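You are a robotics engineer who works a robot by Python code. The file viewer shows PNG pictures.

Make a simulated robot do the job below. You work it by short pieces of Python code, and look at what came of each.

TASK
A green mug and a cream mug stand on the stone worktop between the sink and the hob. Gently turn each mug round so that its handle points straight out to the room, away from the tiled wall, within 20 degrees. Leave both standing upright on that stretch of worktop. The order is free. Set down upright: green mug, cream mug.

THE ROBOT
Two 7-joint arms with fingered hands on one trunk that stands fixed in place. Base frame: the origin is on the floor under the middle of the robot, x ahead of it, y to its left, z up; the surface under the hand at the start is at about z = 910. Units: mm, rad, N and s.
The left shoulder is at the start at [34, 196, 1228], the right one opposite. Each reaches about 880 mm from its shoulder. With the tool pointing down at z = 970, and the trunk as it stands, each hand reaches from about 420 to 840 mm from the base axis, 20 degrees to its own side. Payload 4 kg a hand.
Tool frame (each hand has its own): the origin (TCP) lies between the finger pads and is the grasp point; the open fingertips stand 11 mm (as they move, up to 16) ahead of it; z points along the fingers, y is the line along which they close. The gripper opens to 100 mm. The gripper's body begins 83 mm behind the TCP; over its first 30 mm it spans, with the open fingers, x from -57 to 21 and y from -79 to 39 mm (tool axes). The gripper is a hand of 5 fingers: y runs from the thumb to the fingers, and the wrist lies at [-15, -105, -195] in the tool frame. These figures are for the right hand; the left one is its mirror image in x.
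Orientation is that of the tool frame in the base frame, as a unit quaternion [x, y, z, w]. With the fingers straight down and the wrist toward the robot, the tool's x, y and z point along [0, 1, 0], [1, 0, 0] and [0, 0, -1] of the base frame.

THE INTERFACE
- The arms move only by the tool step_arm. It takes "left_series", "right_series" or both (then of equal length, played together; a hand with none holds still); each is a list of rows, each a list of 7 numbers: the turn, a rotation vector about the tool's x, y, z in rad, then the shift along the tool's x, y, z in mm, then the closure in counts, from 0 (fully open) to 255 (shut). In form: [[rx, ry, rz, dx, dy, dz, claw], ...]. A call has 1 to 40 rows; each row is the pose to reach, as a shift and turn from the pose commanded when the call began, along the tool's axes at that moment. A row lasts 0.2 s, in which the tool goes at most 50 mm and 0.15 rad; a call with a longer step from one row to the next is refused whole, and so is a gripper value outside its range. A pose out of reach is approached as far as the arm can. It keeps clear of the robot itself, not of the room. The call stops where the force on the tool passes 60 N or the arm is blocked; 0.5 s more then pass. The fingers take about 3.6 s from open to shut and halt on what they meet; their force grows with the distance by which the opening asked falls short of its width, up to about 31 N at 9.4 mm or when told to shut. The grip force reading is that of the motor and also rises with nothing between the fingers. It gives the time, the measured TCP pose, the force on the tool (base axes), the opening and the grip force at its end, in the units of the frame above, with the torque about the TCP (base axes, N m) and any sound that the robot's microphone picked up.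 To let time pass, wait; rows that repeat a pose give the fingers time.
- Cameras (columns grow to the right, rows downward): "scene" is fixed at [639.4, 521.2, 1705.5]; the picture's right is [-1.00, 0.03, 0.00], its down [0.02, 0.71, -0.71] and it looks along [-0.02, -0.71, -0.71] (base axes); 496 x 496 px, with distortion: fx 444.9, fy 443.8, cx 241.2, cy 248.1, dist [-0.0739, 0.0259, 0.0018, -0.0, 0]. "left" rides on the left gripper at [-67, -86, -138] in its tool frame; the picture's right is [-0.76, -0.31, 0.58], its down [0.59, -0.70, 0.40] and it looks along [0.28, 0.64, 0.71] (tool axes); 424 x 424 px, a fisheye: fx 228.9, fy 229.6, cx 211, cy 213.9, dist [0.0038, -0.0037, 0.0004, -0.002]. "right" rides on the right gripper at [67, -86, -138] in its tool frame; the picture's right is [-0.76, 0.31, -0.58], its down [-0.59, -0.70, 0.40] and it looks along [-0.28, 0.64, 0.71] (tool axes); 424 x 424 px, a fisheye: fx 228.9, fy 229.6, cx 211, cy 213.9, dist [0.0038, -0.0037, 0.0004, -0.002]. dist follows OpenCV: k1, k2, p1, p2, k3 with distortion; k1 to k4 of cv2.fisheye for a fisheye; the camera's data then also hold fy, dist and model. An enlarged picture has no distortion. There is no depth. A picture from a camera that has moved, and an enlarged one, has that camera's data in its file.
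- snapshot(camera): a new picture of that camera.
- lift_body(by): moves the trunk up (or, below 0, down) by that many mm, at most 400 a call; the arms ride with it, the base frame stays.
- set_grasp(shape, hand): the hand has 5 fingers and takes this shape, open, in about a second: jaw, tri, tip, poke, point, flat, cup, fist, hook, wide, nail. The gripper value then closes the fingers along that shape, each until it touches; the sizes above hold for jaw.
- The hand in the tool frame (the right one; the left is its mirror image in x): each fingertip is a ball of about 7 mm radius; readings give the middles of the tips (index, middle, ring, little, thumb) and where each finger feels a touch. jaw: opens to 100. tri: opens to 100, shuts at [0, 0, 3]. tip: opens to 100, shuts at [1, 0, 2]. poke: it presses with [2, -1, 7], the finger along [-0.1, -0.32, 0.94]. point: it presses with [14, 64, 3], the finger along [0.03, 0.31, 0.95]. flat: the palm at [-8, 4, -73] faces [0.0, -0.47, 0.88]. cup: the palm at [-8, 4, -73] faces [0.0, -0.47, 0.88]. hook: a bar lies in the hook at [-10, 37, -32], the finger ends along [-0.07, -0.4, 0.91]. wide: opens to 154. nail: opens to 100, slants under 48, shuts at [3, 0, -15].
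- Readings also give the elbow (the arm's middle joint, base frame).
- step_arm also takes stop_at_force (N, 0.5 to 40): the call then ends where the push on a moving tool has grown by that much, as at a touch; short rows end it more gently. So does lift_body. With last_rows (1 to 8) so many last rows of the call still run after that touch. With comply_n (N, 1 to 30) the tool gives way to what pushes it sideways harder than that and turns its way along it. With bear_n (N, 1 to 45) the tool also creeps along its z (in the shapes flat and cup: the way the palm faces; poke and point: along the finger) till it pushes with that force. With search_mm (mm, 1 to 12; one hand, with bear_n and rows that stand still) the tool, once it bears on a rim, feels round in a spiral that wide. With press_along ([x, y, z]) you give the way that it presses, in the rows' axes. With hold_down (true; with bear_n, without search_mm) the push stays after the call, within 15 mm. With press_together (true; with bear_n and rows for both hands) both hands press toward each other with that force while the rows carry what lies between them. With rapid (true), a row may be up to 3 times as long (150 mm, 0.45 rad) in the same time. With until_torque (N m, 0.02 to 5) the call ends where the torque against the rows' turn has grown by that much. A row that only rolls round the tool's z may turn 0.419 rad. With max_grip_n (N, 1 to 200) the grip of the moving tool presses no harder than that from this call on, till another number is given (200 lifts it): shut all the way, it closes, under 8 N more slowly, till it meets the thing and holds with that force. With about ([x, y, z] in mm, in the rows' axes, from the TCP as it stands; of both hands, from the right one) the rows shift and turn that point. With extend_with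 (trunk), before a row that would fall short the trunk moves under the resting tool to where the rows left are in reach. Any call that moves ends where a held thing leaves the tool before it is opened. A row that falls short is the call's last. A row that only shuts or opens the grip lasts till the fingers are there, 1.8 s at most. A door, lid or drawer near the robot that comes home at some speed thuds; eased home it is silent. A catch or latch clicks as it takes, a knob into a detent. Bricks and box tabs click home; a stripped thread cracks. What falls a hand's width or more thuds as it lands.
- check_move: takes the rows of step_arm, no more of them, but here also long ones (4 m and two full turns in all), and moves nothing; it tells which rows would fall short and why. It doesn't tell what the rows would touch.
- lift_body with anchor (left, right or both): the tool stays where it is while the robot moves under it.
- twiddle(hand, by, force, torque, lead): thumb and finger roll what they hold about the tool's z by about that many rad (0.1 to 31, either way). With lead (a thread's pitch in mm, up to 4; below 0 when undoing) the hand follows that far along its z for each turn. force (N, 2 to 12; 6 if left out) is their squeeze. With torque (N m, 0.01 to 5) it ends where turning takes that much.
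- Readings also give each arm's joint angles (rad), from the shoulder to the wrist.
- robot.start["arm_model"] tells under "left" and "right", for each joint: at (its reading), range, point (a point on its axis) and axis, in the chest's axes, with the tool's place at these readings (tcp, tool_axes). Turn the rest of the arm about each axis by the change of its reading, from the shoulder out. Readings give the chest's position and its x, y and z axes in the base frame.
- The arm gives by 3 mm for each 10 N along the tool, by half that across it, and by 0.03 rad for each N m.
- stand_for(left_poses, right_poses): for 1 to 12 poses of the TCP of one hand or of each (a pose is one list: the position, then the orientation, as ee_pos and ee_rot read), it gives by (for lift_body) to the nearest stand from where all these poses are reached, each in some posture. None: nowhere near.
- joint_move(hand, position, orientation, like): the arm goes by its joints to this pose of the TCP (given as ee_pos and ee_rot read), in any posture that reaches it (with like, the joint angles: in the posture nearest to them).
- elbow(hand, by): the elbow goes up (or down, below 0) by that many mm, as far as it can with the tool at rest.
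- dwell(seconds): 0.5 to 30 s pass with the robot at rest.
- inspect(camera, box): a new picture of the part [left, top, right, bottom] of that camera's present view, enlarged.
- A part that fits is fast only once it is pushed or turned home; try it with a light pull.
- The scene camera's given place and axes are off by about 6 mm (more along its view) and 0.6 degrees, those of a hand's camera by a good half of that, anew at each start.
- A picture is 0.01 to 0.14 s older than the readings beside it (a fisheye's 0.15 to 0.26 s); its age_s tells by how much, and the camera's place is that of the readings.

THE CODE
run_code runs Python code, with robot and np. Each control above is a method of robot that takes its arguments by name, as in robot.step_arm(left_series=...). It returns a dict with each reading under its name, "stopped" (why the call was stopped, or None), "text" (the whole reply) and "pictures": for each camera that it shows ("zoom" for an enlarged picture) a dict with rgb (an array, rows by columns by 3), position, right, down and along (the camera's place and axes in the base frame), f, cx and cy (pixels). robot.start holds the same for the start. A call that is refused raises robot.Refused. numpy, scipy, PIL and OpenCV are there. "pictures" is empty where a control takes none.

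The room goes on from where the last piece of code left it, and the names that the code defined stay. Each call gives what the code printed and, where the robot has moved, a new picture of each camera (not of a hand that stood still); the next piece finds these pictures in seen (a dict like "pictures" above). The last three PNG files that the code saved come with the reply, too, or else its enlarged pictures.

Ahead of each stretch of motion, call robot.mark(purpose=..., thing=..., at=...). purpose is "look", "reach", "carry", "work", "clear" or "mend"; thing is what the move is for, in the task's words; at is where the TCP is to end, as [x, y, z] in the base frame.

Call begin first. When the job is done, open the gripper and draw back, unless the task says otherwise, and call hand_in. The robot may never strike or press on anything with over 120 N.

Request:
begin()

```text
The code runs in /workdir/runs/start0.
t: 0.0
left_ee_pos: [506.0, 153.7, 1196.4]
left_ee_rot: [0.708, 0.707, 0.0, -0.001]
left_wrist_force: [-0.5, 0.4, 0.6]
left_ft_torque: [-0.01, -0.02, -0.02]
left_gripper_width: 99.8
left_gripper_force: 0.1
left_shape: jaw
left_fingertips: [[-6.5, 54.3, -0.1], [10.6, 56.5, 4.3], [27.9, 58.4, 0.3], [43.3, 52.9, -21.2], [-0.3, -58.7, 2.4]]
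left_joint angles: [1.361, 0.648, -0.698, 2.019, 0.998, -2.011, 0.927]
left_elbow: [317.1, 385.4, 1178.9]
right_ee_pos: [500.4, -374.6, 1103.7]
right_ee_rot: [0.706, 0.708, 0.0, 0.0]
right_wrist_force: [-0.3, -0.3, -0.3]
right_ft_torque: [0.0, -0.01, -0.01]
right_gripper_width: 99.8
right_gripper_force: 0.2
right_shape: jaw
right_fingertips: [[5.3, 55.0, -0.2], [-11.3, 57.5, 4.1], [-27.7, 57.0, 0.1], [-42.8, 53.1, -21.4], [-0.6, -57.4, 2.6]]
right_joint angles: [0.829, 1.26, -0.414, 1.976, 1.18, -1.456, 0.511]
right_elbow: [134.7, -518.4, 1165.8]
trunk travel left (down, up): [-426.0, 321.0]
chest position: [14.9, 1.0, 1227.6]
chest axes: [[0.9989, 0.0004, -0.0464], [-0.0004, 1.0, 0.0001], [0.0464, 0.0, 0.9989]]
at 0 s; pictures: scene, right, left
```

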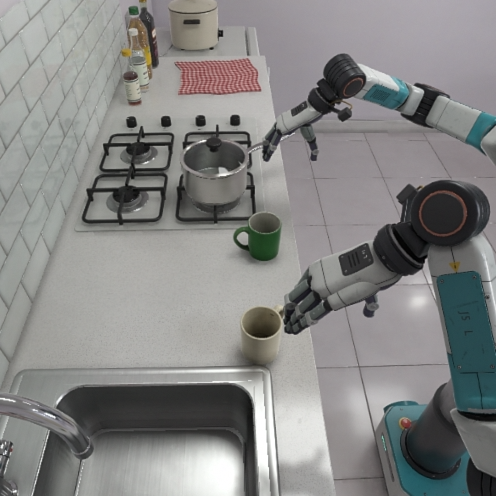

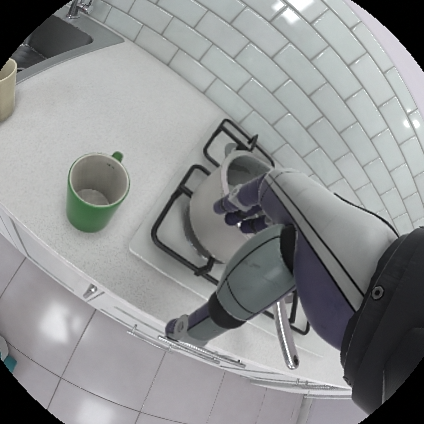

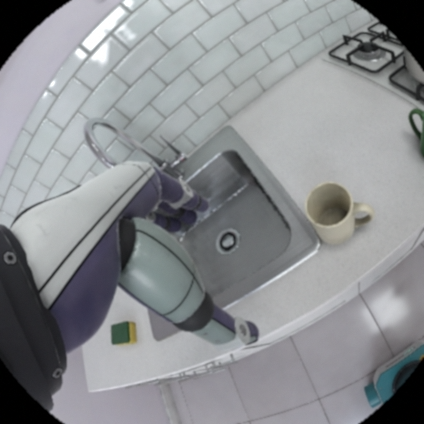

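```python
import json
from PIL import Image
S=robot.start
print(S.keys())
for k,p in S['pictures'].items():
    print(k,{kk:(vv if kk!='rgb' else vv.shape) for kk,vv in p.items()})
print(S['arm_model'])
Z={}
Z['sg']=robot.inspect(camera='scene',box=[220,195,300,275])['pictures']['zoom']
Z['sc']=robot.inspect(camera='scene',box=[225,290,305,370])['pictures']['zoom']
Z['rg']=robot.inspect(camera='right',box=[50,140,150,240])['pictures']['zoom']
Z['lc']=robot.inspect(camera='left',box=[295,170,385,260])['pictures']['zoom']
for k,p in Z.items():
    print(k,{kk:(vv if kk!='rgb' else vv.shape) for kk,vv in p.items()})
Image.fromarray(np.hstack([Z['sg']['rgb'],Z['sc']['rgb']])).save('a.png')
Image.fromarray(np.hstack([Z['rg']['rgb'],Z['lc']['rgb']])).save('b.png')
```

```text
dict_keys(['stopped', 'text', 't', 'left_ee_pos', 'left_ee_rot', 'left_wrist_force', 'left_ft_torque', 'left_gripper_width', 'left_gripper_force', 'left_shape', 'left_fingertips', 'left_joint angles', 'left_elbow', 'right_ee_pos', 'right_ee_rot', 'right_wrist_force', 'right_ft_torque', 'right_gripper_width', 'right_gripper_force', 'right_shape', 'right_fingertips', 'right_joint angles', 'right_elbow', 'trunk travel left (down, up)', 'chest position', 'chest axes', 'pictures', 'arm_model'])
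scene {'position': array([ 639.4,  521.2, 1705.5]), 'right': array([-0.9996,  0.0285,  0.    ]), 'down': array([ 0.0202,  0.7081, -0.7058]), 'along': array([-0.0201, -0.7055, -0.7084]), 'f': 444.9, 'cx': 241.2, 'cy': 248.1, 'fy': 443.8, 'dist': array([-0.0739,  0.0259,  0.0018, -0.    ,  0.    ]), 'model': 'radial', 'age_s': 0.094, 'rgb': (496, 496, 3)}
right {'position': array([ 414.8, -308.3, 1241.4]), 'right': array([ 0.3088, -0.7572,  0.5756]), 'down': array([-0.7026, -0.5895, -0.3987]), 'along': array([ 0.6411, -0.2812, -0.7141]), 'f': 228.9, 'cx': 211.0, 'cy': 213.9, 'fy': 229.6, 'dist': array([ 0.0038, -0.0037,  0.0004, -0.002 ]), 'model': 'fisheye', 'age_s': 0.188, 'rgb': (424, 424, 3)}
left {'position': array([ 420.5,   86.6, 1333.1]), 'right': array([-0.3065, -0.7575, -0.5765]), 'down': array([-0.7027,  0.5885, -0.3998]), 'along': array([ 0.6421,  0.2826, -0.7126]), 'f': 228.9, 'cx': 211.0, 'cy': 213.9, 'fy': 229.6, 'dist': array([ 0.0038, -0.0037,  0.0004, -0.002 ]), 'model': 'fisheye', 'age_s': 0.201, 'rgb': (424, 424, 3)}
{'left': {'at': [1.36048, 0.64734, -0.69866, 2.01952, 0.99868, -2.0101, 0.92729], 'range': [[-1.15192, 2.96706], [-0.40143, 2.56563], [-2.56563, 2.56563], [0.03491, 2.51327], [-2.86234, 2.86234], [-2.00713, 2.00713], [-3.00197, 3.00197]], 'point': [[19.5, 125.3, 0.3], [19.5, 196.3, 0.3], [99.8, 258.4, -16.8], [303.7, 387.6, -36.5], [347.1, 324.0, 36.1], [378.7, 168.1, 181.4], [413.8, 168.1, 139.0]], 'axis': [[0.0, -1.0, 0.0001], [0.2083, 0.0001, 0.9781], [-0.7802, -0.6031, 0.1662], [0.3177, -0.6108, -0.7253], [-0.1471, 0.7239, -0.6741], [-0.6156, -0.6004, -0.5104], [-0.6382, -0.0002, 0.7699]], 'slides': [False, False, False, False, False, False, False], 'tcp': [492.9, 153.1, -8.5], 'tool_axes': [[-0.0005, 1.0, -0.0001], [0.9989, 0.0005, 0.0463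], [0.0463, -0.0001, -0.9989]]}, 'right': {'at': [0.82851, 1.26013, -0.41312, 1.97519, 1.18072, -1.4563, 0.51191], 'range': [[-1.15192, 2.96706], [-0.40143, 2.56563], [-2.56563, 2.56563], [0.03491, 2.51327], [-2.86234, 2.86234], [-2.00713, 2.00713], [-3.00197, 3.00197]], 'point': [[19.5, -125.1, 0.3], [19.5, -196.1, 0.3], [42.7, -294.1, -21.0], [124.2, -519.2, -57.9], [216.3, -494.9, -11.6], [375.5, -389.9, 88.5], [410.6, -389.9, 46.1]], 'axis': [[0.0, -1.0, 0.0001], [-0.6757, 0.0, -0.7371], [0.2253, -0.9522, -0.2065], [-0.3716, -0.2799, 0.8852], [0.7394, 0.4875, 0.4645], [0.378, -0.8714, 0.3128], [0.638, 0.0004, -0.77]], 'slides': [False, False, False, False, False, False, False], 'tcp': [489.6, -374.8, -101.4], 'tool_axes': [[-0.001, 1.0, -0.0004], [0.9989, 0.001, 0.0461], [0.0461, -0.0003, -0.9989]]}}
sg {'position': array([ 639.4,  521.2, 1705.5]), 'right': array([-0.9996,  0.0285,  0.    ]), 'down': array([ 0.0202,  0.7081, -0.7058]), 'along': array([-0.0201, -0.7055, -0.7084]), 'f': 2745.1, 'cx': 131.5, 'cy': 329.5, 'age_s': 0.094, 'rgb': (496, 496, 3)}
sc {'position': array([ 639.4,  521.2, 1705.5]), 'right': array([-0.9996,  0.0285,  0.    ]), 'down': array([ 0.0202,  0.7081, -0.7058]), 'along': array([-0.0201, -0.7055, -0.7084]), 'f': 2727.7, 'cx': 101.2, 'cy': -257.5, 'age_s': 0.094, 'rgb': (496, 496, 3)}
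rg {'position': array([ 414.8, -308.3, 1241.4]), 'right': array([ 0.3088, -0.7572,  0.5756]), 'down': array([-0.7026, -0.5895, -0.3987]), 'along': array([ 0.6411, -0.2812, -0.7141]), 'f': 691.5, 'cx': 613.1, 'cy': 304.5, 'age_s': 0.188, 'rgb': (424, 424, 3)}
lc {'position': array([ 420.5,   86.6, 1333.1]), 'right': array([-0.3065, -0.7575, -0.5765]), 'down': array([-0.7027,  0.5885, -0.3998]), 'along': array([ 0.6421,  0.2826, -0.7126]), 'f': 727.4, 'cx': -279.8, 'cy': 207.2, 'age_s': 0.201, 'rgb': (424, 424, 3)}
at 0 s; pictures: a.png, b.png
```

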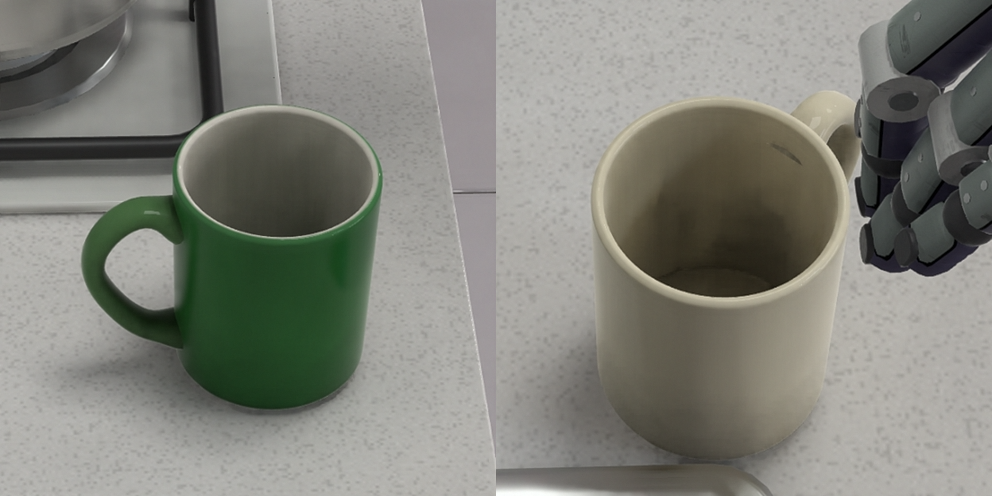

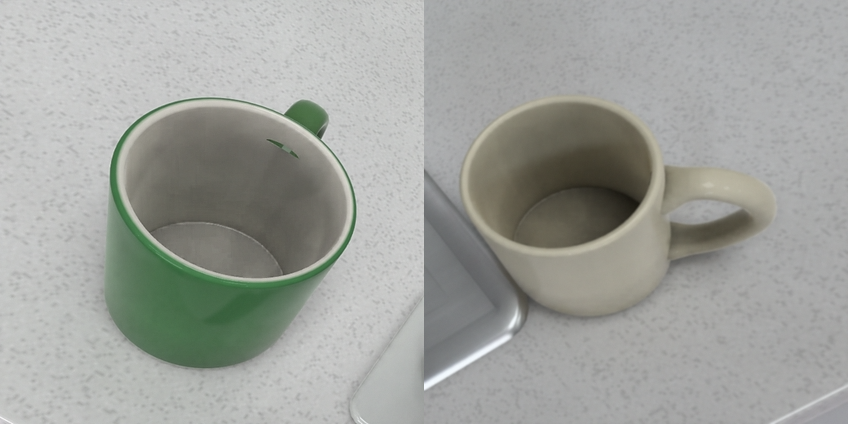

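```python
import cv2
from scipy.optimize import least_squares
from scipy.spatial.transform import Rotation as R
def ray(p,u,v):
    if 'model' in p and p.get('dist') is not None:
        K=np.array([[p['f'],0,p['cx']],[0,p['fy'],p['cy']],[0,0,1.]])
        pt=np.array([[[u,v]]],float)
        if p['model']=='fisheye': n=cv2.fisheye.undistortPoints(pt,K,np.array(p['dist'],float))[0,0]
        else: n=cv2.undistortPoints(pt,K,np.array(p['dist'],float))[0,0]
    else: n=[(u-p['cx'])/p['f'],(v-p['cy'])/p['f']]
    d=p['right']*n[0]+p['down']*n[1]+p['along']
    return d/np.linalg.norm(d)
def onz(p,u,v,z):
    d=ray(p,u,v); return p['position']+d*(z-p['position'][2])/d[2]
def proj(p,P):
    P=np.atleast_2d(P)-p['position']
    c=np.stack([P@p['right'],P@p['down'],P@p['along']],1)
    if 'model' in p:
        K=np.array([[p['f'],0,p['cx']],[0,p['fy'],p['cy']],[0,0,1.]])
        if p['model']=='fisheye': return cv2.fisheye.projectPoints(c[None],np.zeros(3),np.zeros(3),K,np.array(p['dist'],float))[0][0]
        return cv2.projectPoints(c,np.zeros(3),np.zeros(3),K,np.array(p['dist'],float))[0][:,0]
    return np.stack([p['cx']+p['f']*c[:,0]/c[:,2],p['cy']+p['f']*c[:,1]/c[:,2]],1)
def tri(p1,a,p2,b):
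    d1,d2=ray(p1,*a),ray(p2,*b)
    t=np.linalg.lstsq(np.stack([d1,-d2],1),p2['position']-p1['position'],rcond=None)[0]
    A,B=p1['position']+t[0]*d1,p2['position']+t[1]*d2
    return (A+B)/2,np.linalg.norm(A-B)
def circ(p,pts,z):
    P=np.array([onz(p,u,v,z)[:2] for u,v in pts])
    r=least_squares(lambda x:np.linalg.norm(P-x[:2],axis=1)-x[2],[*P.mean(0),40])
    return r.x.round(1),np.abs(r.fun).max().round(1)
rim={'sg':[(173,172),(383,176),(270,104),(285,244),(200,124),(355,128),(200,217),(360,219)],
'rg':[(111,168),(200,97),(356,205),(260,288),(140,113),(320,139),(160,255),(335,256)],
'sc':[(592-496,200),(849-496,205),(716-496,97),(722-496,307),(630-496,126),(810-496,127),(630-496,278),(815-496,275)],
'lc':[(461-424,182),(568-424,96),(664-424,175),(555-424,256),(495-424,118),(640-424,123),(490-424,237),(632-424,231)]}
for k in rim:
    for z in (990,1000,1010,1020):
        print(k,z,circ(Z[k],rim[k],z))
base={'sg':[(186,372),(215,399),(272,413),(325,402),(356,375)],'rg':[(108,308),(140,346),(205,367),(260,356),(288,333)],
'sc':[(603-496,395),(640-496,438),(712-496,459),(780-496,441),(820-496,395)],'lc':[(530-424,297),(560-424,313),(595-424,318),(640-424,304),(665-424,275)]}
for k in base: print(k,'base',circ(Z[k],base[k],912))
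```

```text
sg 990 (array([ 559.5, -276.7,   40.9]), np.float64(0.5))
sg 1000 (array([ 560.6, -265.5,   40.3]), np.float64(0.4))
sg 1010 (array([ 561.7, -254.4,   39.7]), np.float64(0.4))
sg 1020 (array([ 562.8, -243.2,   39.2]), np.float64(0.4))
rg 990 (array([ 571.6, -249.7,   41.5]), np.float64(0.8))
rg 1000 (array([ 565.4, -252. ,   39.8]), np.float64(0.7))
rg 1010 (array([ 559.1, -254.3,   38.2]), np.float64(0.7))
rg 1020 (array([ 552.9, -256.7,   36.5]), np.float64(0.7))
sc 990 (array([585.9,  14.1,  40.7]), np.float64(0.7))
sc 1000 (array([586.6,  21.2,  40.1]), np.float64(0.7))
sc 1010 (array([587.4,  28.3,  39.5]), np.float64(0.7))
sc 1020 (array([588.1,  35.4,  39. ]), np.float64(0.7))
lc 990 (array([589.7,  28.7,  41.1]), np.float64(1.2))
lc 1000 (array([584.7,  30.4,  39.9]), np.float64(1.2))
lc 1010 (array([579.8,  32.1,  38.7]), np.float64(1.1))
lc 1020 (array([574.9,  33.8,  37.5]), np.float64(1.1))
sg base (array([ 560.8, -258.3,   37.6]), np.float64(0.1))
rg base (array([ 567. , -252.3,   39.4]), np.float64(0.1))
sc base (array([587.3,  22.1,  39.1]), np.float64(0.2))
lc base (array([580.6,  31.9,  36.6]), np.float64(0.3))
at 0 s; pictures: none, as the robot has not moved
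```

```python
P=S['pictures']
sc=P['scene']
print('counter edge',[onz(sc,u,v,910).round(0) for u,v in [(335,494),(317,372),(299,262),(284,170),(268,70)]])
print('edge zoom',[onz(Z['sg'],u,v,910).round(1) for u,v in [(420,3),(494,455)]])
print('wall',[onz(sc,u,v,910).round(0) for u,v in [(2,385),(50,258),(105,110)]])
print('hob',[onz(sc,u,v,915).round(0) for u,v in [(76,231),(250,229),(263,125)]])
print('sink',[onz(sc,u,v,912).round(0) for u,v in [(20,370),(262,367),(272,380),(278,490)]])
# handle features
print('g mark', [onz(Z['rg'],284,148,z).round(1) for z in (985,990,995)])
print('g top', tri(Z['sg'],(140,201),Z['rg'],(308,110)))
for z in (975,985,995): print(z,onz(Z['rg'],310,106,z).round(1),onz(Z['sg'],140,201,z).round(1))
print('c top', tri(Z['sc'],(828-496,108),Z['lc'],(706-424,180)))
for z in (975,985,995): print(z,onz(Z['sc'],828-496,108,z).round(1),onz(Z['lc'],706-424,180,z).round(1))
print('c mark', [onz(Z['sc'],786-496,153,z).round(1) for z in (985,990,995)])
Z['sp']=robot.inspect(camera='scene',box=[170,110,310,250])['pictures']['zoom']
Z['rp']=robot.inspect(camera='right',box=[130,130,380,380])['pictures']['zoom']
Image.fromarray(Z['sp']['rgb']).save('a.png');Image.fromarray(Z['rp']['rgb']).save('b.png')
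Image.fromarray(sc['rgb']).resize((992,992),Image.LANCZOS).save('c.png')
```

```text
counter edge [array([478., 307., 910.]), array([476.,  81., 910.]), array([ 477., -219.,  910.]), array([ 476., -607.,  910.]), array([  471., -1353.,   910.])]
edge zoom [array([ 476.9, -481. ,  910. ]), array([ 477. , -197.7,  910. ])]
wall [array([1098.,   96.,  910.]), array([1096., -250.,  910.]), array([ 1105., -1017.,   910.])]
hob [array([1051., -343.,  915.]), array([ 592., -336.,  915.]), array([ 523., -874.,  915.])]
sink [array([1071.,   64.,  912.]), array([585.,  67., 912.]), array([567.,  97., 912.]), array([572., 297., 912.])]
g mark [array([ 601.3, -247.6,  985. ]), array([ 597.7, -248.8,  990. ]), array([ 594.1, -250. ,  995. ])]
g top (array([ 613.2737706 , -247.43917495, 1001.41560141]), np.float64(2.661314603286793))
975 [ 636.  -239.5  975. ] [ 613.3 -277.7  975. ]
985 [ 627.7 -242.1  985. ] [ 613.6 -266.7  985. ]
995 [ 619.4 -244.7  995. ] [ 614.  -255.8  995. ]
c top (array([ 548.28481936,   -9.99688225, 1000.55916207]), np.float64(5.6176770062467005))
975 [546.6 -32.1 975. ] [555.7 -15.1 975. ]
985 [547.9 -24.5 985. ] [552.  -12.2 985. ]
995 [549.2 -17.  995. ] [548.2  -9.4 995. ]
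c mark [array([563.1,  -6.8, 985. ]), array([563.6,  -3.1, 990. ]), array([5.642e+02, 5.000e-01, 9.950e+02])]
at 0 s; pictures: a.png, b.png, c.png
```

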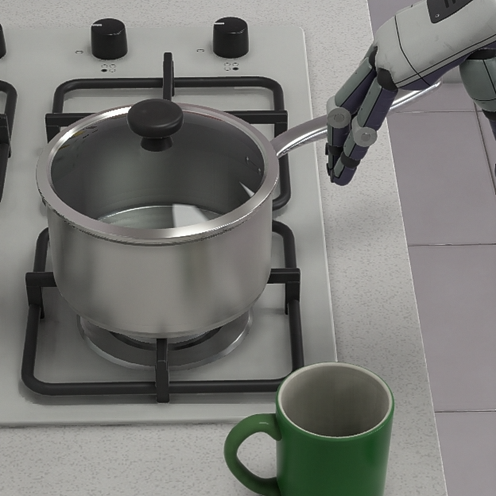

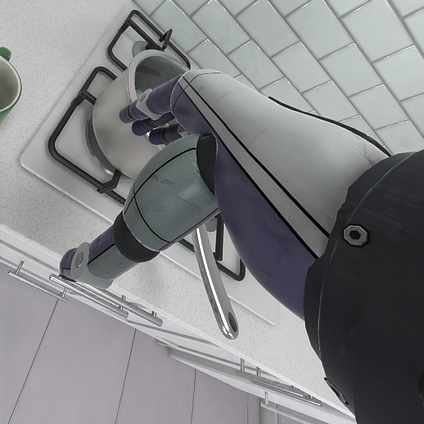

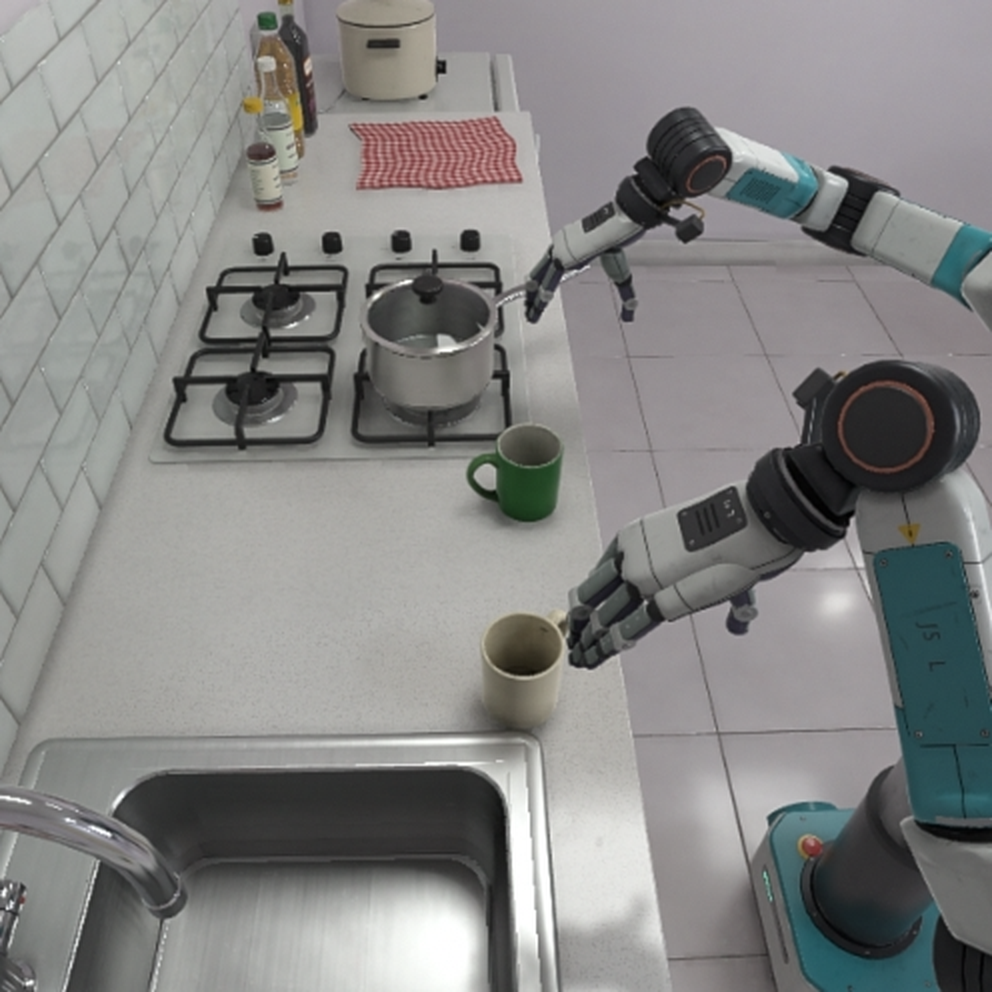

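```python
def Rpsi(psi):
    a=np.radians(psi); y=np.array([np.cos(a),np.sin(a),0]); z=np.array([0,0,-1.]); x=np.cross(y,z)
    return R.from_matrix(np.stack([x,y,z],1))
cmd={h:(np.array(S[h+'_ee_pos'],float),R.from_quat(S[h+'_ee_rot'])) for h in ('left','right')}
def rows(h,wps):
    p0,r0=cmd[h]
    return [[*map(float,(r0.inv()*r).as_rotvec()),*map(float,r0.inv().apply(np.array(p,float)-p0)),float(c)] for p,r,c in wps]
G=np.array([562,-255.]);C=np.array([584,29.])
for p0 in (-80,-60,-45,-30):
    wps=[([*G,1060],Rpsi(p0),0),([*G,985],Rpsi(p0),0)]+[([*G,997],Rpsi(p0+173*t),0) for t in np.linspace(0,1,13)]
    r=robot.check_move(right_series=rows('right',wps))
    print(p0,r['text'])
for p0 in (0,-20,-35):
    wps=[([*C,1060],Rpsi(p0),0),([*C,985],Rpsi(p0),0)]+[([*C,997],Rpsi(p0-49*t),0) for t in np.linspace(0,1,5)]
    r=robot.check_move(left_series=rows('left',wps))
    print('L',p0,r['text'])
print('pot knob',onz(Z['sp'],155,115,1090),onz(Z['sp'],155,115,1110))
for z in (1040,1060,1080): print(z,circ(Z['sp'],[(37,180),(279,165),(160,104),(165,244),(75,123),(250,215),(70,222)],z),circ(P['right'],[(221,180),(226,158),(243,150),(270,162)],z))
print('pot handle end',tri(Z['sp'],(436,84),Z['rp'],(230,330)))
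```

```text
-80 every row is in reach
right fingertips at the last pose, as now bent (base frame): [[552.0, -201.0, 998.0], [568.0, -198.0, 994.0], [585.0, -197.0, 998.0], [601.0, -200.0, 1019.0], [563.0, -313.0, 995.0]]
-60 every row is in reach
right fingertips at the last pose, as now bent (base frame): [[533.0, -207.0, 998.0], [548.0, -199.0, 994.0], [564.0, -192.0, 998.0], [579.0, -190.0, 1019.0], [583.0, -309.0, 995.0]]
-45 every row is in reach
right fingertips at the last pose, as now bent (base frame): [[522.0, -216.0, 998.0], [534.0, -204.0, 994.0], [547.0, -193.0, 998.0], [562.0, -187.0, 1019.0], [596.0, -301.0, 995.0]]
-30 every row is in reach
right fingertips at the last pose, as now bent (base frame): [[513.0, -227.0, 998.0], [522.0, -212.0, 994.0], [532.0, -199.0, 998.0], [544.0, -189.0, 1019.0], [607.0, -290.0, 995.0]]
L 0 every row is in reach
left fingertips at the last pose, as now bent (base frame): [[616.0, -17.0, 998.0], [631.0, -8.0, 994.0], [644.0, 3.0, 998.0], [652.0, 17.0, 1019.0], [547.0, 72.0, 995.0]]
L -20 every row is in reach
left fingertips at the last pose, as now bent (base frame): [[599.0, -25.0, 998.0], [616.0, -21.0, 994.0], [632.0, -16.0, 998.0], [644.0, -6.0, 1019.0], [564.0, 82.0, 995.0]]
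L -35 every row is in reach
left fingertips at the last pose, as now bent (base frame): [[585.0, -27.0, 998.0], [602.0, -27.0, 994.0], [619.0, -27.0, 998.0], [633.0, -20.0, 1019.0], [579.0, 86.0, 995.0]]
pot knob [ 682.23922162 -481.71915941 1090.        ] [ 680.84720792 -449.13039712 1110.        ]
1040 (array([ 682.3, -486.5,   92.8]), np.float64(2.7)) (array([ 697.8, -475.6,  102.9]), np.float64(0.1))
1060 (array([ 681. , -456.3,   90. ]), np.float64(2.6)) (array([ 669.7, -459. ,   92.7]), np.float64(0.1))
1080 (array([ 679.7, -426. ,   87.2]), np.float64(2.5)) (array([ 641.6, -442.4,   82.4]), np.float64(0.1))
pot handle end (array([ 463.10367948, -564.4368421 , 1061.19986997]), np.float64(3.5672411263863926))
at 0 s; pictures: scene
```

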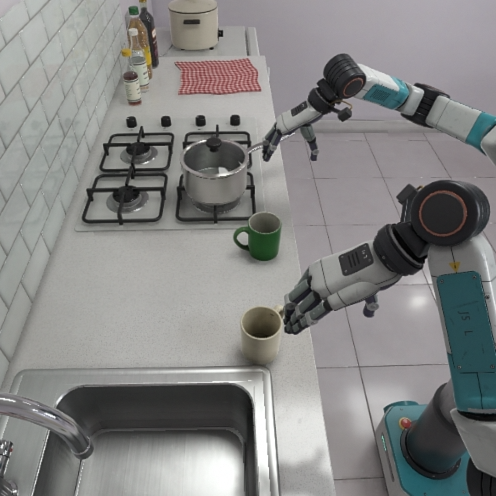

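```python
AM=S['arm_model']; CP=np.array(S['chest position']); CA=np.array(S['chest axes']).T
def fk(h,q,full=False):
    m=AM[h]; Rm=np.eye(3); t=np.zeros(3); pts=[]
    for i in range(7):
        a=np.array(m['axis'][i]); p=np.array(m['point'][i])
        pts.append(CP+CA@(Rm@p+t))
        Ri=R.from_rotvec(a/np.linalg.norm(a)*(q[i]-m['at'][i])).as_matrix()
        t=Rm@(p-Ri@p)+t; Rm=Rm@Ri
    pos=CP+CA@(Rm@np.array(m['tcp'])+t); rot=CA@Rm@np.array(m['tool_axes']).T
    return (pos,rot,pts) if full else (pos,rot)
def ik(h,q0,pos,rot):
    rg=np.array(AM[h]['range']); mid=rg.mean(1); half=(rg[:,1]-rg[:,0])/2
    def f(q):
        p,r=fk(h,q)
        return np.r_[(p-pos),200*R.from_matrix(r@rot.as_matrix().T).as_rotvec(),1.0*(q-q0),1.0*((q-mid)/half)**3]
    s=least_squares(f,np.clip(q0,rg[:,0]+1e-3,rg[:,1]-1e-3),bounds=(rg[:,0],rg[:,1]))
    return s.x,np.linalg.norm(s.fun[:6])
np.set_printoptions(suppress=True,linewidth=200)
q=np.array(S['right_joint angles'])
for psi in [0,-20,-40,-60,-80,-60,-40,-20,0,20,40,60,80,100,120,140]:
    q,e=ik('right',q,np.array([*G,995]),Rpsi(psi)); pts=fk('right',q,True)[2]
    print(psi,q.round(2),round(e,1),'elbow',pts[3].round(0),'wrist',pts[5].round(0),'cam',(np.array([*G,995])+Rpsi(psi).apply([67,-86,-138])).round(0))
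q=np.array(S['left_joint angles'])
for psi in [0,-20,-40,-60,-80,-100]:
    q,e=ik('left',q,np.array([*C,995]),Rpsi(psi)); pts=fk('left',q,True)[2]
    print(psi,q.round(2),round(e,1),'elbow',pts[3].round(0),'wrist',pts[5].round(0))
```

```text
0 [ 0.88  0.91 -0.71  1.91  0.8  -1.43  0.7 ] 0.0 elbow [ 217. -454. 1091.] wrist [ 457. -270. 1190.] cam [ 476. -188. 1133.]
-20 [ 0.95  0.86 -0.82  1.93  0.65 -1.62  1.08] 0.0 elbow [ 237. -442. 1096.] wrist [ 458. -233. 1190.] cam [ 504. -163. 1133.]
-40 [ 1.08  0.81 -0.97  1.88  0.6  -1.82  1.43] 0.0 elbow [ 263. -425. 1110.] wrist [ 472. -199. 1190.] cam [ 539. -148. 1133.]
-60 [ 1.23  0.75 -1.16  1.78  0.68 -1.98  1.8 ] 0.0 elbow [ 290. -408. 1137.] wrist [ 496. -171. 1190.] cam [ 577. -147. 1133.]
-80 [ 1.47  0.69 -1.47  1.63  0.96 -2.01  2.21] 0.0 elbow [ 316. -390. 1190.] wrist [ 529. -154. 1190.] cam [ 613. -159. 1133.]
-60 [ 1.57  0.79 -1.61  1.78  0.94 -1.79  1.99] 0.0 elbow [ 297. -418. 1213.] wrist [ 496. -171. 1190.] cam [ 577. -147. 1133.]
-40 [ 1.59  0.9  -1.64  1.88  0.88 -1.57  1.71] 0.0 elbow [ 272. -445. 1218.] wrist [ 472. -199. 1190.] cam [ 539. -148. 1133.]
-20 [ 1.57  1.   -1.62  1.93  0.88 -1.34  1.38] 0.0 elbow [ 245. -468. 1215.] wrist [ 458. -233. 1190.] cam [ 504. -163. 1133.]
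0 [ 1.53  1.08 -1.58  1.91  0.98 -1.1   0.98] 0.0 elbow [ 222. -484. 1211.] wrist [ 457. -270. 1190.] cam [ 476. -188. 1133.]
20 [ 1.49  1.12 -1.51  1.84  1.23 -0.93  0.47] 0.0 elbow [ 210. -491. 1206.] wrist [ 468. -305. 1190.] cam [ 458. -221. 1133.]
40 [ 1.42  1.11 -1.41  1.71  1.55 -0.92 -0.12] 0.0 elbow [ 213. -488. 1196.] wrist [ 491. -334. 1190.] cam [ 453. -259. 1133.]
60 [ 1.35  1.04 -1.3   1.55  1.81 -1.07 -0.65] 0.0 elbow [ 229. -476. 1182.] wrist [ 522. -354. 1190.] cam [ 461. -296. 1133.]
80 [ 1.33  0.94 -1.23  1.36  1.94 -1.3  -1.06] 0.0 elbow [ 255. -455. 1174.] wrist [ 559. -361. 1190.] cam [ 481. -328. 1133.]
100 [ 1.37  0.82 -1.24  1.17  2.   -1.54 -1.42] 0.0 elbow [ 285. -426. 1174.] wrist [ 595. -356. 1190.] cam [ 511. -351. 1133.]
120 [ 1.44  0.69 -1.32  0.98  2.01 -1.76 -1.76] 0.0 elbow [ 314. -392. 1184.] wrist [ 628. -339. 1190.] cam [ 547. -363. 1133.]
140 [ 1.51  0.58 -1.45  0.82  2.01 -1.92 -2.11] 0.0 elbow [ 337. -357. 1199.] wrist [ 652. -311. 1190.] cam [ 585. -362. 1133.]
0 [ 1.17  0.42 -1.1   1.74  0.61 -1.6   1.06] 0.0 elbow [ 333.  312. 1100.] wrist [ 479.   44. 1190.]
-20 [ 1.2   0.51 -1.12  1.74  0.8  -1.37  0.73] 0.0 elbow [ 326.  340. 1111.] wrist [ 490.   79. 1190.]
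-40 [ 1.21  0.55 -1.11  1.67  1.05 -1.21  0.31] 0.0 elbow [ 322.  352. 1118.] wrist [ 513.  108. 1190.]
-60 [ 1.22  0.53 -1.08  1.54  1.32 -1.19 -0.18] 0.0 elbow [ 325.  348. 1120.] wrist [ 544.  128. 1190.]
-80 [ 1.24  0.47 -1.05  1.36  1.54 -1.29 -0.64] 0.0 elbow [ 336.  328. 1124.] wrist [ 581.  135. 1190.]
-100 [ 1.3   0.37 -1.07  1.15  1.71 -1.46 -1.07] 0.0 elbow [ 352.  298. 1138.] wrist [ 617.  130. 1190.]
at 0 s; pictures: none, as the robot has not moved
```

```python
def ss(t): t=np.clip(t,0,1); return t*t*(3-2*t)
state={'right':(np.array(S['right_ee_pos'],float),0.0),'left':(np.array(S['left_ee_pos'],float),0.0)}
def show(r,h):
    print('stopped:',r['stopped'],'t',r['t'])
    for line in r['text'].split('\n'):
        if not line.startswith(('left' if h=='right' else 'right','chest axes','trunk','t:')): print('  ',line)
def play(h,pl,**kw):
    # pl: list of (pos, psi, claw)
    r=robot.step_arm(**{h+'_series':rows(h,[(p,Rpsi(a),c) for p,a,c in pl])},**kw)
    if r['stopped']:
        rr=R.from_quat(r[h+'_ee_rot']); y=rr.apply([0,1,0])
        cmd[h]=(np.array(r[h+'_ee_pos'],float),rr); state[h]=(cmd[h][0],np.degrees(np.arctan2(y[1],y[0])))
    else:
        cmd[h]=(np.array(pl[-1][0],float),Rpsi(pl[-1][1])); state[h]=(cmd[h][0],pl[-1][1])
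    show(r,h); return r
psi0=-48
T=np.array([*G,1040])+Rpsi(psi0).apply([1.5,0,0])
robot.mark(purpose='reach',thing='green mug',at=[float(T[0]),float(T[1]),987.0])
r=robot.set_grasp(shape='tri',hand='right'); show(r,'right')
p0=state['right'][0]
pl=[]
for t in np.linspace(0,1,11)[1:]:
    p=p0+(T-p0)*ss(t); p[2]=p0[2]+(T[2]-p0[2])*ss(t**1.6)
    pl.append((p,psi0*ss(t),0))
r=play('right',pl)
```

```text
stopped: None t 0.9
   right_ee_pos: [500.4, -374.6, 1103.7]
   right_ee_rot: [0.706, 0.708, 0.0, 0.0]
   right_wrist_force: [0.5, -0.5, 0.0]
   right_ft_torque: [0.02, -0.02, 0.0]
   right_gripper_width: 99.7
   right_gripper_force: 0.1
   right_shape: tri
   right_fingertips: [[9.1, 55.9, -0.5], [-9.2, 56.4, 4.4], [-24.4, -14.6, -34.8], [-35.5, -14.0, -42.3], [-0.6, -57.4, 2.6]]
   right_joint angles: [0.829, 1.26, -0.414, 1.976, 1.18, -1.456, 0.511]
   right_elbow: [134.7, -518.4, 1165.8]
   chest position: [14.9, 1.0, 1227.6]
stopped: None t 3.5
   right_ee_pos: [563.0, -255.6, 1040.5]
   right_ee_rot: [0.934, 0.358, 0.0, 0.001]
   right_wrist_force: [0.3, -0.4, 1.1]
   right_ft_torque: [0.02, 0.01, 0.0]
   right_gripper_width: 99.7
   right_gripper_force: 0.1
   right_shape: tri
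   right_fingertips: [[9.1, 55.9, -0.5], [-9.2, 56.4, 4.4], [-23.8, -15.6, -40.9], [-32.8, -16.0, -48.3], [-0.6, -57.4, 2.6]]
   right_joint angles: [1.199, 0.764, -0.991, 1.848, 0.651, -1.977, 1.532]
   right_elbow: [282.2, -414.9, 1136.2]
   right joints allow a turn about the tool's z of: [1.745, -4.189]
   chest position: [15.2, 1.2, 1227.8]
at 4 s; pictures: scene, right
```

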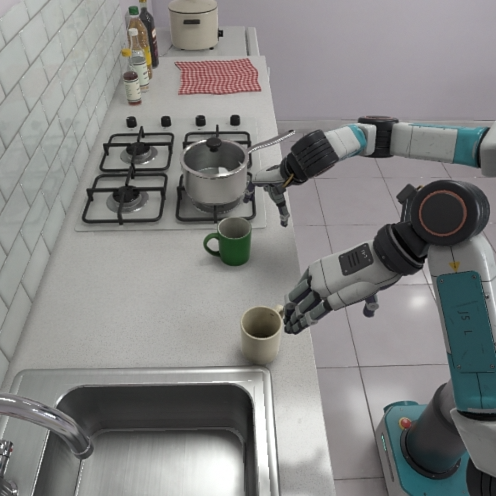

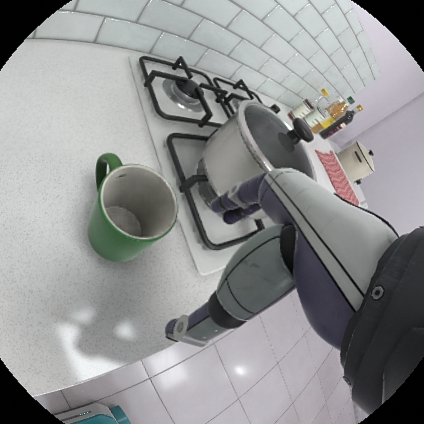

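```python
print(r['text'])
Z['sg2']=robot.inspect(camera='scene',box=[190,200,270,280])['pictures']['zoom']
Z['sc2']=robot.inspect(camera='scene',box=[225,290,305,370])['pictures']['zoom']
Z['rg2']=robot.inspect(camera='right',box=[68,142,198,272])['pictures']['zoom']
Image.fromarray(np.hstack([Z['sg2']['rgb'],Z['sc2']['rgb']])).save('a.png')
Image.fromarray(Z['rg2']['rgb']).resize((848,848),Image.LANCZOS).save('b.png')
```

```text
t: 3.5
left_ee_pos: [506.2, 153.5, 1196.3]
left_ee_rot: [0.707, 0.707, -0.001, -0.002]
left_wrist_force: [0.2, -0.6, 0.1]
left_ft_torque: [0.01, -0.01, 0.0]
left_gripper_width: 99.8
left_gripper_force: 0.1
left_shape: jaw
left_fingertips: [[-6.5, 54.3, -0.1], [10.6, 56.5, 4.3], [27.9, 58.4, 0.3], [43.3, 52.9, -21.2], [-0.3, -58.7, 2.4]]
left_joint angles: [1.36, 0.648, -0.698, 2.019, 0.998, -2.011, 0.929]
left_elbow: [317.1, 385.4, 1178.9]
right_ee_pos: [563.0, -255.6, 1040.5]
right_ee_rot: [0.934, 0.358, 0.0, 0.001]
right_wrist_force: [0.3, -0.4, 1.1]
right_ft_torque: [0.02, 0.01, 0.0]
right_gripper_width: 99.7
right_gripper_force: 0.1
right_shape: tri
right_fingertips: [[9.1, 55.9, -0.5], [-9.2, 56.4, 4.4], [-23.8, -15.6, -40.9], [-32.8, -16.0, -48.3], [-0.6, -57.4, 2.6]]
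right_joint angles: [1.199, 0.764, -0.991, 1.848, 0.651, -1.977, 1.532]
right_elbow: [282.2, -414.9, 1136.2]
right joints allow a turn about the tool's z of: [1.745, -4.189]
trunk travel left (down, up): [-426.0, 321.0]
chest position: [15.2, 1.2, 1227.8]
chest axes: [[0.9989, 0.0, -0.0464], [0.0, 1.0, -0.0001], [0.0464, 0.0001, 0.9989]]
at 4 s; pictures: a.png, b.png
```

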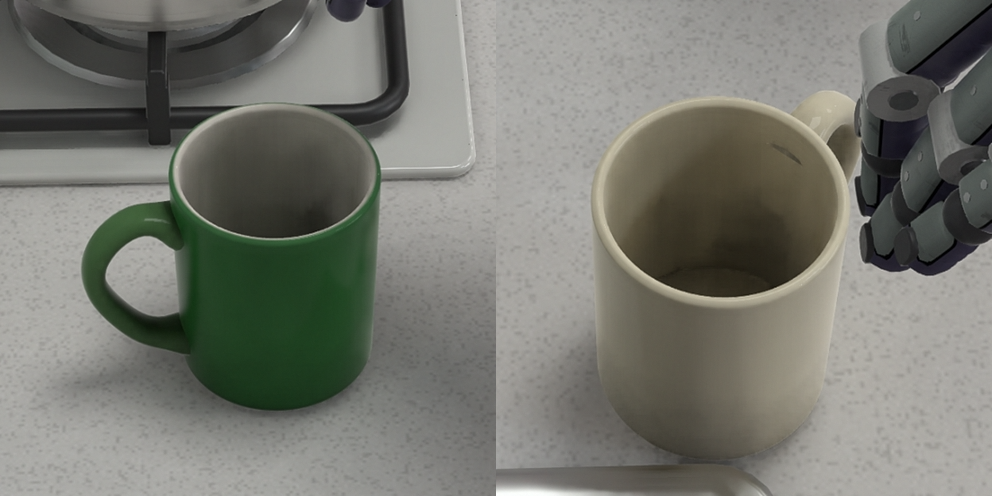

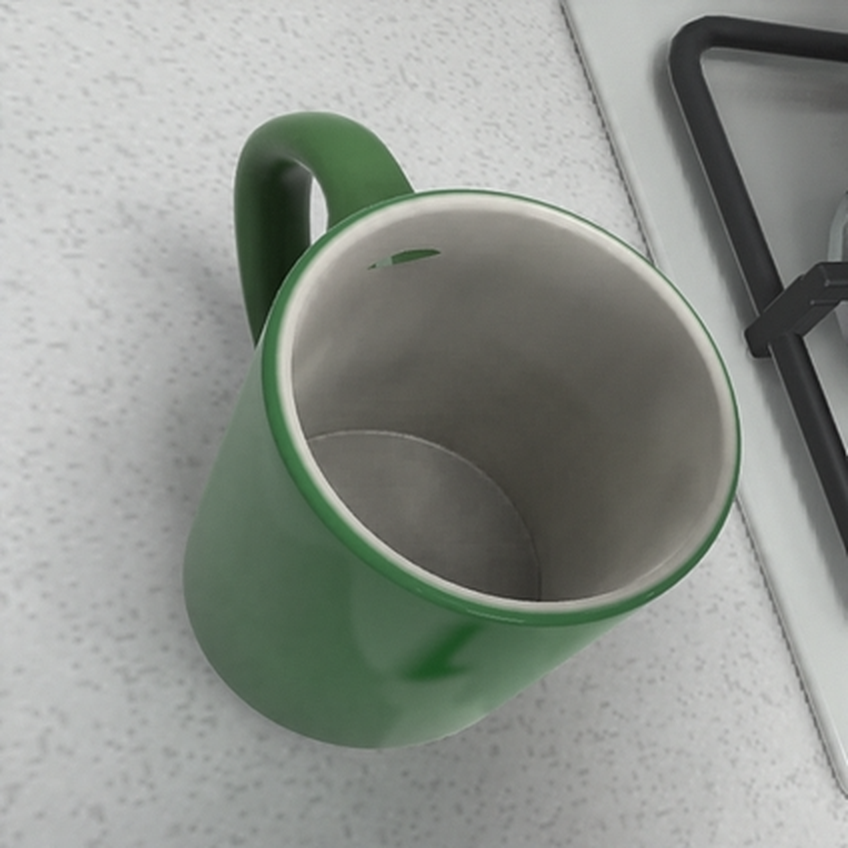

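```python
rim['sg2']=[(168,178),(381,172),(272,102),(280,245),(197,123),(352,125),(198,220),(356,218)]
rim['rg2']=[(u/2,v/2) for u,v in [(262,365),(460,189),(741,440),(560,625),(315,242),(650,260),(370,550),(700,555),(290,465),(570,211),(715,338),(460,607)]]
for k in ('sg2','rg2'):
    for z in (995,1000,1005,1010): print(k,z,circ(Z[k],rim[k],z))
b=[(u/2,v/2) for u,v in [(184,590),(205,660),(270,722),(370,748),(450,735)]]
print('base',circ(Z['rg2'],b,912))
for z in (985,990,995): print(z,'mark',onz(Z['rg2'],202,128,z).round(1),'top',onz(Z['rg2'],178,85,z).round(1),onz(Z['sg2'],140,208,z).round(1))
print('scene tips',proj(seen['scene'],np.array(r['right_ee_pos'])+R.from_quat(r['right_ee_rot']).apply(r['right_fingertips'])))
G=np.array([632,-241.])
for p0 in (-48,):
    wps=[([*G,1040],Rpsi(p0),0),([*G,985],Rpsi(p0),0)]+[([*G,997],Rpsi(p0+170*t),0) for t in np.linspace(0,1,13)]
    print(p0,robot.check_move(right_series=rows('right',wps))['text'])
q=np.array(r['right_joint angles'])
for psi in [-48,-20,0,20,40,60,80,100,122]:
    q,e=ik('right',q,np.array([*G,995]),Rpsi(psi)); pts=fk('right',q,True)[2]
    print(psi,q.round(2),round(e,1),'elbow',pts[3].round(0),'wrist',pts[5].round(0),'cam',(np.array([*G,995])+Rpsi(psi).apply([67,-86,-138])).round(0))
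```

```text
sg2 995 (array([ 633.6, -255.6,   40.4]), np.float64(1.1))
sg2 1000 (array([ 633.7, -250.1,   40.2]), np.float64(1.0))
sg2 1005 (array([ 633.7, -244.6,   39.9]), np.float64(1.0))
sg2 1010 (array([ 633.8, -239.2,   39.6]), np.float64(1.0))
rg2 995 (array([ 637.3, -237.9,   40.9]), np.float64(0.9))
rg2 1000 (array([ 635.1, -235.4,   39.8]), np.float64(0.8))
rg2 1005 (array([ 632.8, -232.8,   38.6]), np.float64(0.8))
rg2 1010 (array([ 630.6, -230.3,   37.5]), np.float64(0.8))
base (array([ 633.9, -233.4,   37. ]), np.float64(0.3))
985 mark [ 670.3 -228.   985. ] top [ 688.1 -224.2  985. ] [ 685.3 -247.   985. ]
990 mark [ 667.3 -225.8  990. ] top [ 684.6 -222.1  990. ] [ 685.  -241.7  990. ]
995 mark [ 664.4 -223.6  995. ] top [ 681.2 -220.1  995. ] [ 684.7 -236.3  995. ]
scene tips [[245.07425045 202.73319156]
 [250.45427849 200.86948802]
 [277.90205272 197.08322958]
 [280.96852203 192.85513501]
 [283.35278763 225.27683341]]
-48 right hand would fall short: row 15 (row 15: the arm is stretched; short by 2.0 mm and 0.192 rad; the last pose is in reach with the trunk moved by -100.0 mm; with extend_with the robot looks for a place from which the rows are in reach)
right fingertips at the last pose, as now bent (base frame): [[594.0, -200.0, 998.0], [608.0, -188.0, 994.0], [659.0, -242.0, 1039.0], [667.0, -238.0, 1047.0], [661.0, -291.0, 995.0]]
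-48 [ 1.27  0.64 -1.16  1.53  0.63 -1.76  1.52] 0.0 elbow [ 313. -379. 1140.] wrist [ 550. -173. 1190.] cam [ 624. -132. 1133.]
-20 [ 1.27  0.79 -1.18  1.64  0.76 -1.44  1.13] 0.0 elbow [ 284. -420. 1150.] wrist [ 528. -219. 1190.] cam [ 574. -149. 1133.]
0 [ 1.27  0.86 -1.18  1.63  0.92 -1.22  0.76] 0.0 elbow [ 268. -438. 1154.] wrist [ 527. -256. 1190.] cam [ 546. -174. 1133.]
20 [ 1.25  0.89 -1.14  1.55  1.17 -1.08  0.28] 0.0 elbow [ 261. -444. 1154.] wrist [ 538. -291. 1190.] cam [ 528. -207. 1133.]
40 [ 1.23  0.85 -1.07  1.41  1.44 -1.1  -0.25] 0.0 elbow [ 268. -436. 1149.] wrist [ 561. -320. 1190.] cam [ 523. -245. 1133.]
60 [ 1.25  0.77 -1.02  1.21  1.65 -1.25 -0.75] 0.0 elbow [ 286. -416. 1147.] wrist [ 592. -340. 1190.] cam [ 531. -282. 1133.]
80 [ 1.31  0.65 -1.02  0.95  1.76 -1.47 -1.18] 0.0 elbow [ 314. -383. 1156.] wrist [ 629. -347. 1190.] cam [ 551. -314. 1133.]
100 [ 1.42  0.49 -1.09  0.6   1.8  -1.7  -1.62] 0.0 elbow [ 347. -332. 1180.] wrist [ 665. -342. 1190.] cam [ 581. -337. 1133.]
122 [ 1.53  0.27 -1.22  0.19  1.76 -1.89 -2.14] 11.2 elbow [ 372. -260. 1209.] wrist [ 685. -320. 1193.] cam [ 621. -349. 1133.]
at 4 s; pictures: scene
```

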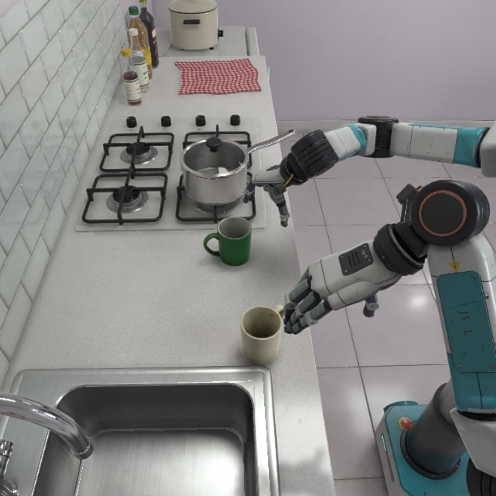

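```python
from PIL import ImageDraw
tips=np.array(r['right_ee_pos'])+R.from_quat(r['right_ee_rot']).apply(r['right_fingertips'])
def overlay(p,pts,rad=7,scale=2):
    im=Image.fromarray(p['rgb']).resize((p['rgb'].shape[1]*scale,p['rgb'].shape[0]*scale),Image.LANCZOS); d=ImageDraw.Draw(im)
    for P_,uv in zip(pts,proj(p,pts)):
        rr=p['f']*rad/((P_-p['position'])@p['along'])*scale; u,v=(uv+.5)*scale
        d.ellipse([u-rr,v-rr,u+rr,v+rr],outline=(255,0,0))
    return im
z1=robot.inspect(camera='scene',box=[228,150,318,240])['pictures']['zoom']
z2=robot.inspect(camera='right',box=[130,175,310,355])['pictures']['zoom']
overlay(z1,tips).save('a.png'); overlay(z2,tips).save('b.png')
G=np.array([634.5,-236.]); G2=np.array([596,-243.])
for p0 in (-48,-58):
    wps=[([*G,1040],Rpsi(p0),0),([*G,985],Rpsi(p0),0)]+[([*(G+(G2-G)*t),997],Rpsi(p0+166*t),0) for t in np.linspace(0,1,13)]+[([*G2,982],Rpsi(p0+166),0),([*G2,1050],Rpsi(p0+166),0)]
    print(p0,robot.check_move(right_series=rows('right',wps))['text'])
```

```text
-48 every row is in reach
right fingertips at the last pose, as now bent (base frame): [[561.0, -199.0, 1051.0], [576.0, -189.0, 1047.0], [623.0, -246.0, 1092.0], [631.0, -242.0, 1100.0], [622.0, -295.0, 1048.0]]
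-58 every row is in reach
right fingertips at the last pose, as now bent (base frame): [[569.0, -194.0, 1051.0], [586.0, -186.0, 1047.0], [622.0, -251.0, 1092.0], [631.0, -249.0, 1100.0], [612.0, -299.0, 1048.0]]
at 4 s; pictures: scene, a.png, b.png
```

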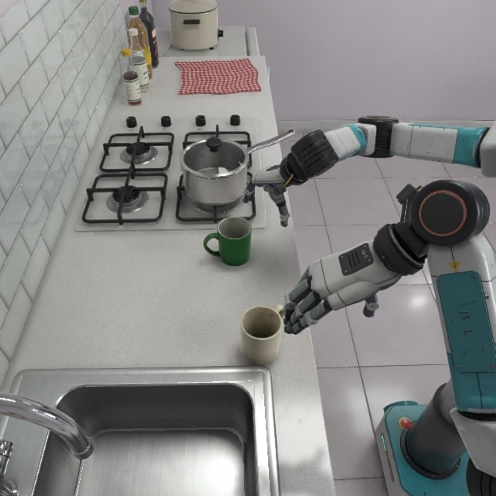

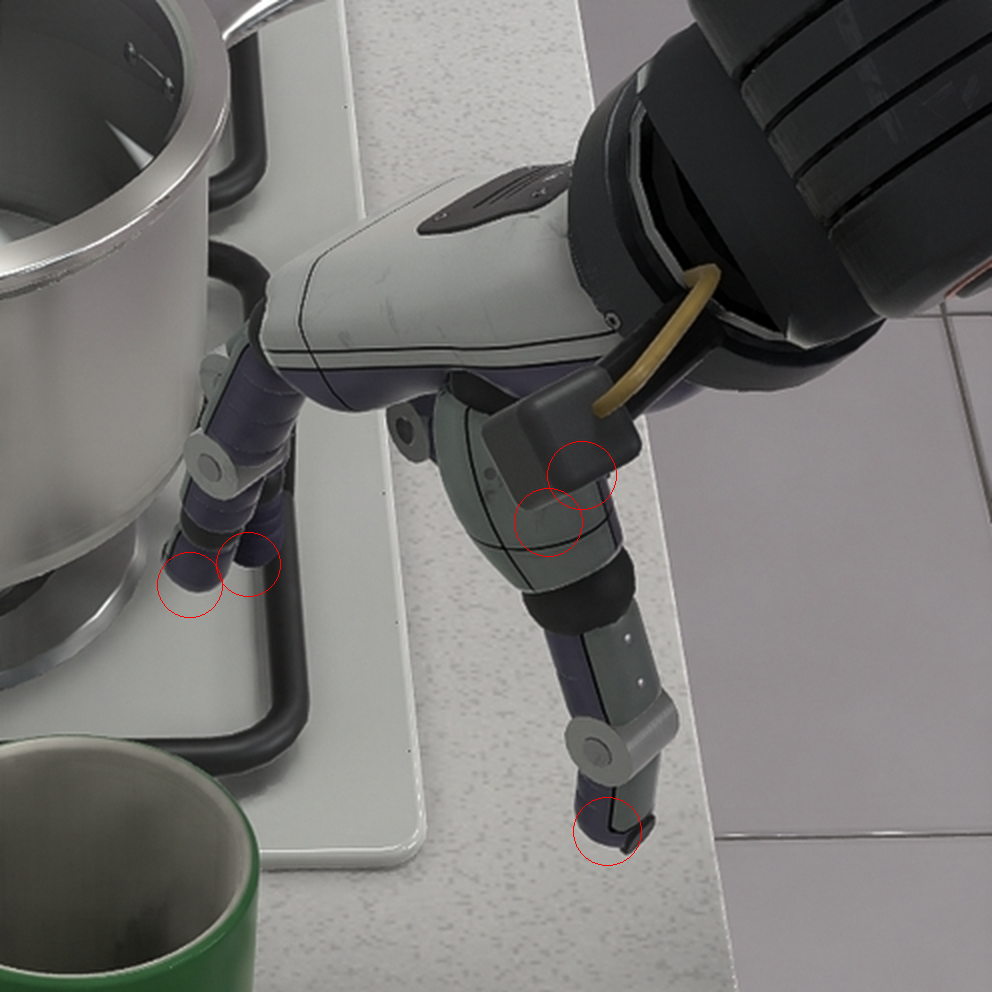

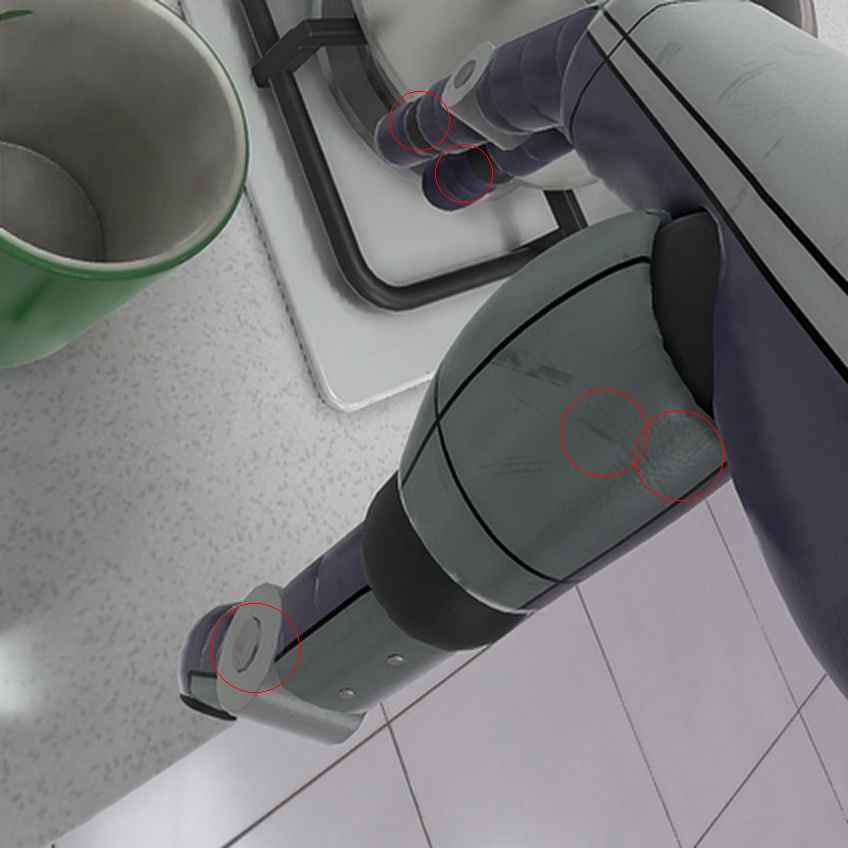

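```python
G=np.array([634.5,-237.5]); psi0=-55
robot.mark(purpose='reach',thing='green mug',at=[float(G[0]),float(G[1]),986.0])
p0,a0=state['right']; T=np.array([*G,1024.])
pl=[]
for t in np.linspace(0,1,7)[1:]:
    p=p0+(T-p0)*ss(t); p[2]=p0[2]+(T[2]-p0[2])*t**3
    pl.append((p,a0+(psi0-a0)*ss(t),0))
r=play('right',pl)
def ring(p,c,z,rad=39.8,scale=2,im=None,col=(255,0,0)):
    if im is None: im=Image.fromarray(p['rgb']).resize((p['rgb'].shape[1]*scale,p['rgb'].shape[0]*scale),Image.LANCZOS)
    d=ImageDraw.Draw(im); a=np.linspace(0,2*np.pi,73)
    for u,v in (proj(p,np.stack([c[0]+rad*np.cos(a),c[1]+rad*np.sin(a),z+0*a],1))+.5)*scale: d.ellipse([u-1,v-1,u+1,v+1],fill=col)
    return im
z1=robot.inspect(camera='scene',box=[185,175,285,275])['pictures']['zoom']
z2=robot.inspect(camera='right',box=[100,175,280,355])['pictures']['zoom']
ring(z1,G,1001).save('a.png'); ring(z2,G,1001).save('b.png')
```

```text
stopped: None t 6.0
   right_ee_pos: [632.7, -239.0, 1023.8]
   right_ee_rot: [0.953, 0.302, 0.001, -0.001]
   right_wrist_force: [-0.7, -0.1, -0.8]
   right_ft_torque: [0.01, -0.03, -0.03]
   right_gripper_width: 99.7
   right_gripper_force: 0.0
   right_shape: tri
   right_fingertips: [[9.1, 55.9, -0.5], [-9.2, 56.4, 4.4], [-23.8, -15.6, -40.9], [-32.8, -16.0, -48.3], [-0.6, -57.4, 2.6]]
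   right_joint angles: [1.297, 0.585, -1.096, 1.494, 0.6, -1.894, 1.564]
   right_elbow: [322.3, -363.5, 1144.9]
   right joints allow a turn about the tool's z of: [1.222, -2.793]
   chest position: [14.9, 1.2, 1227.4]
at 6 s; pictures: scene, right, a.png, b.png
```

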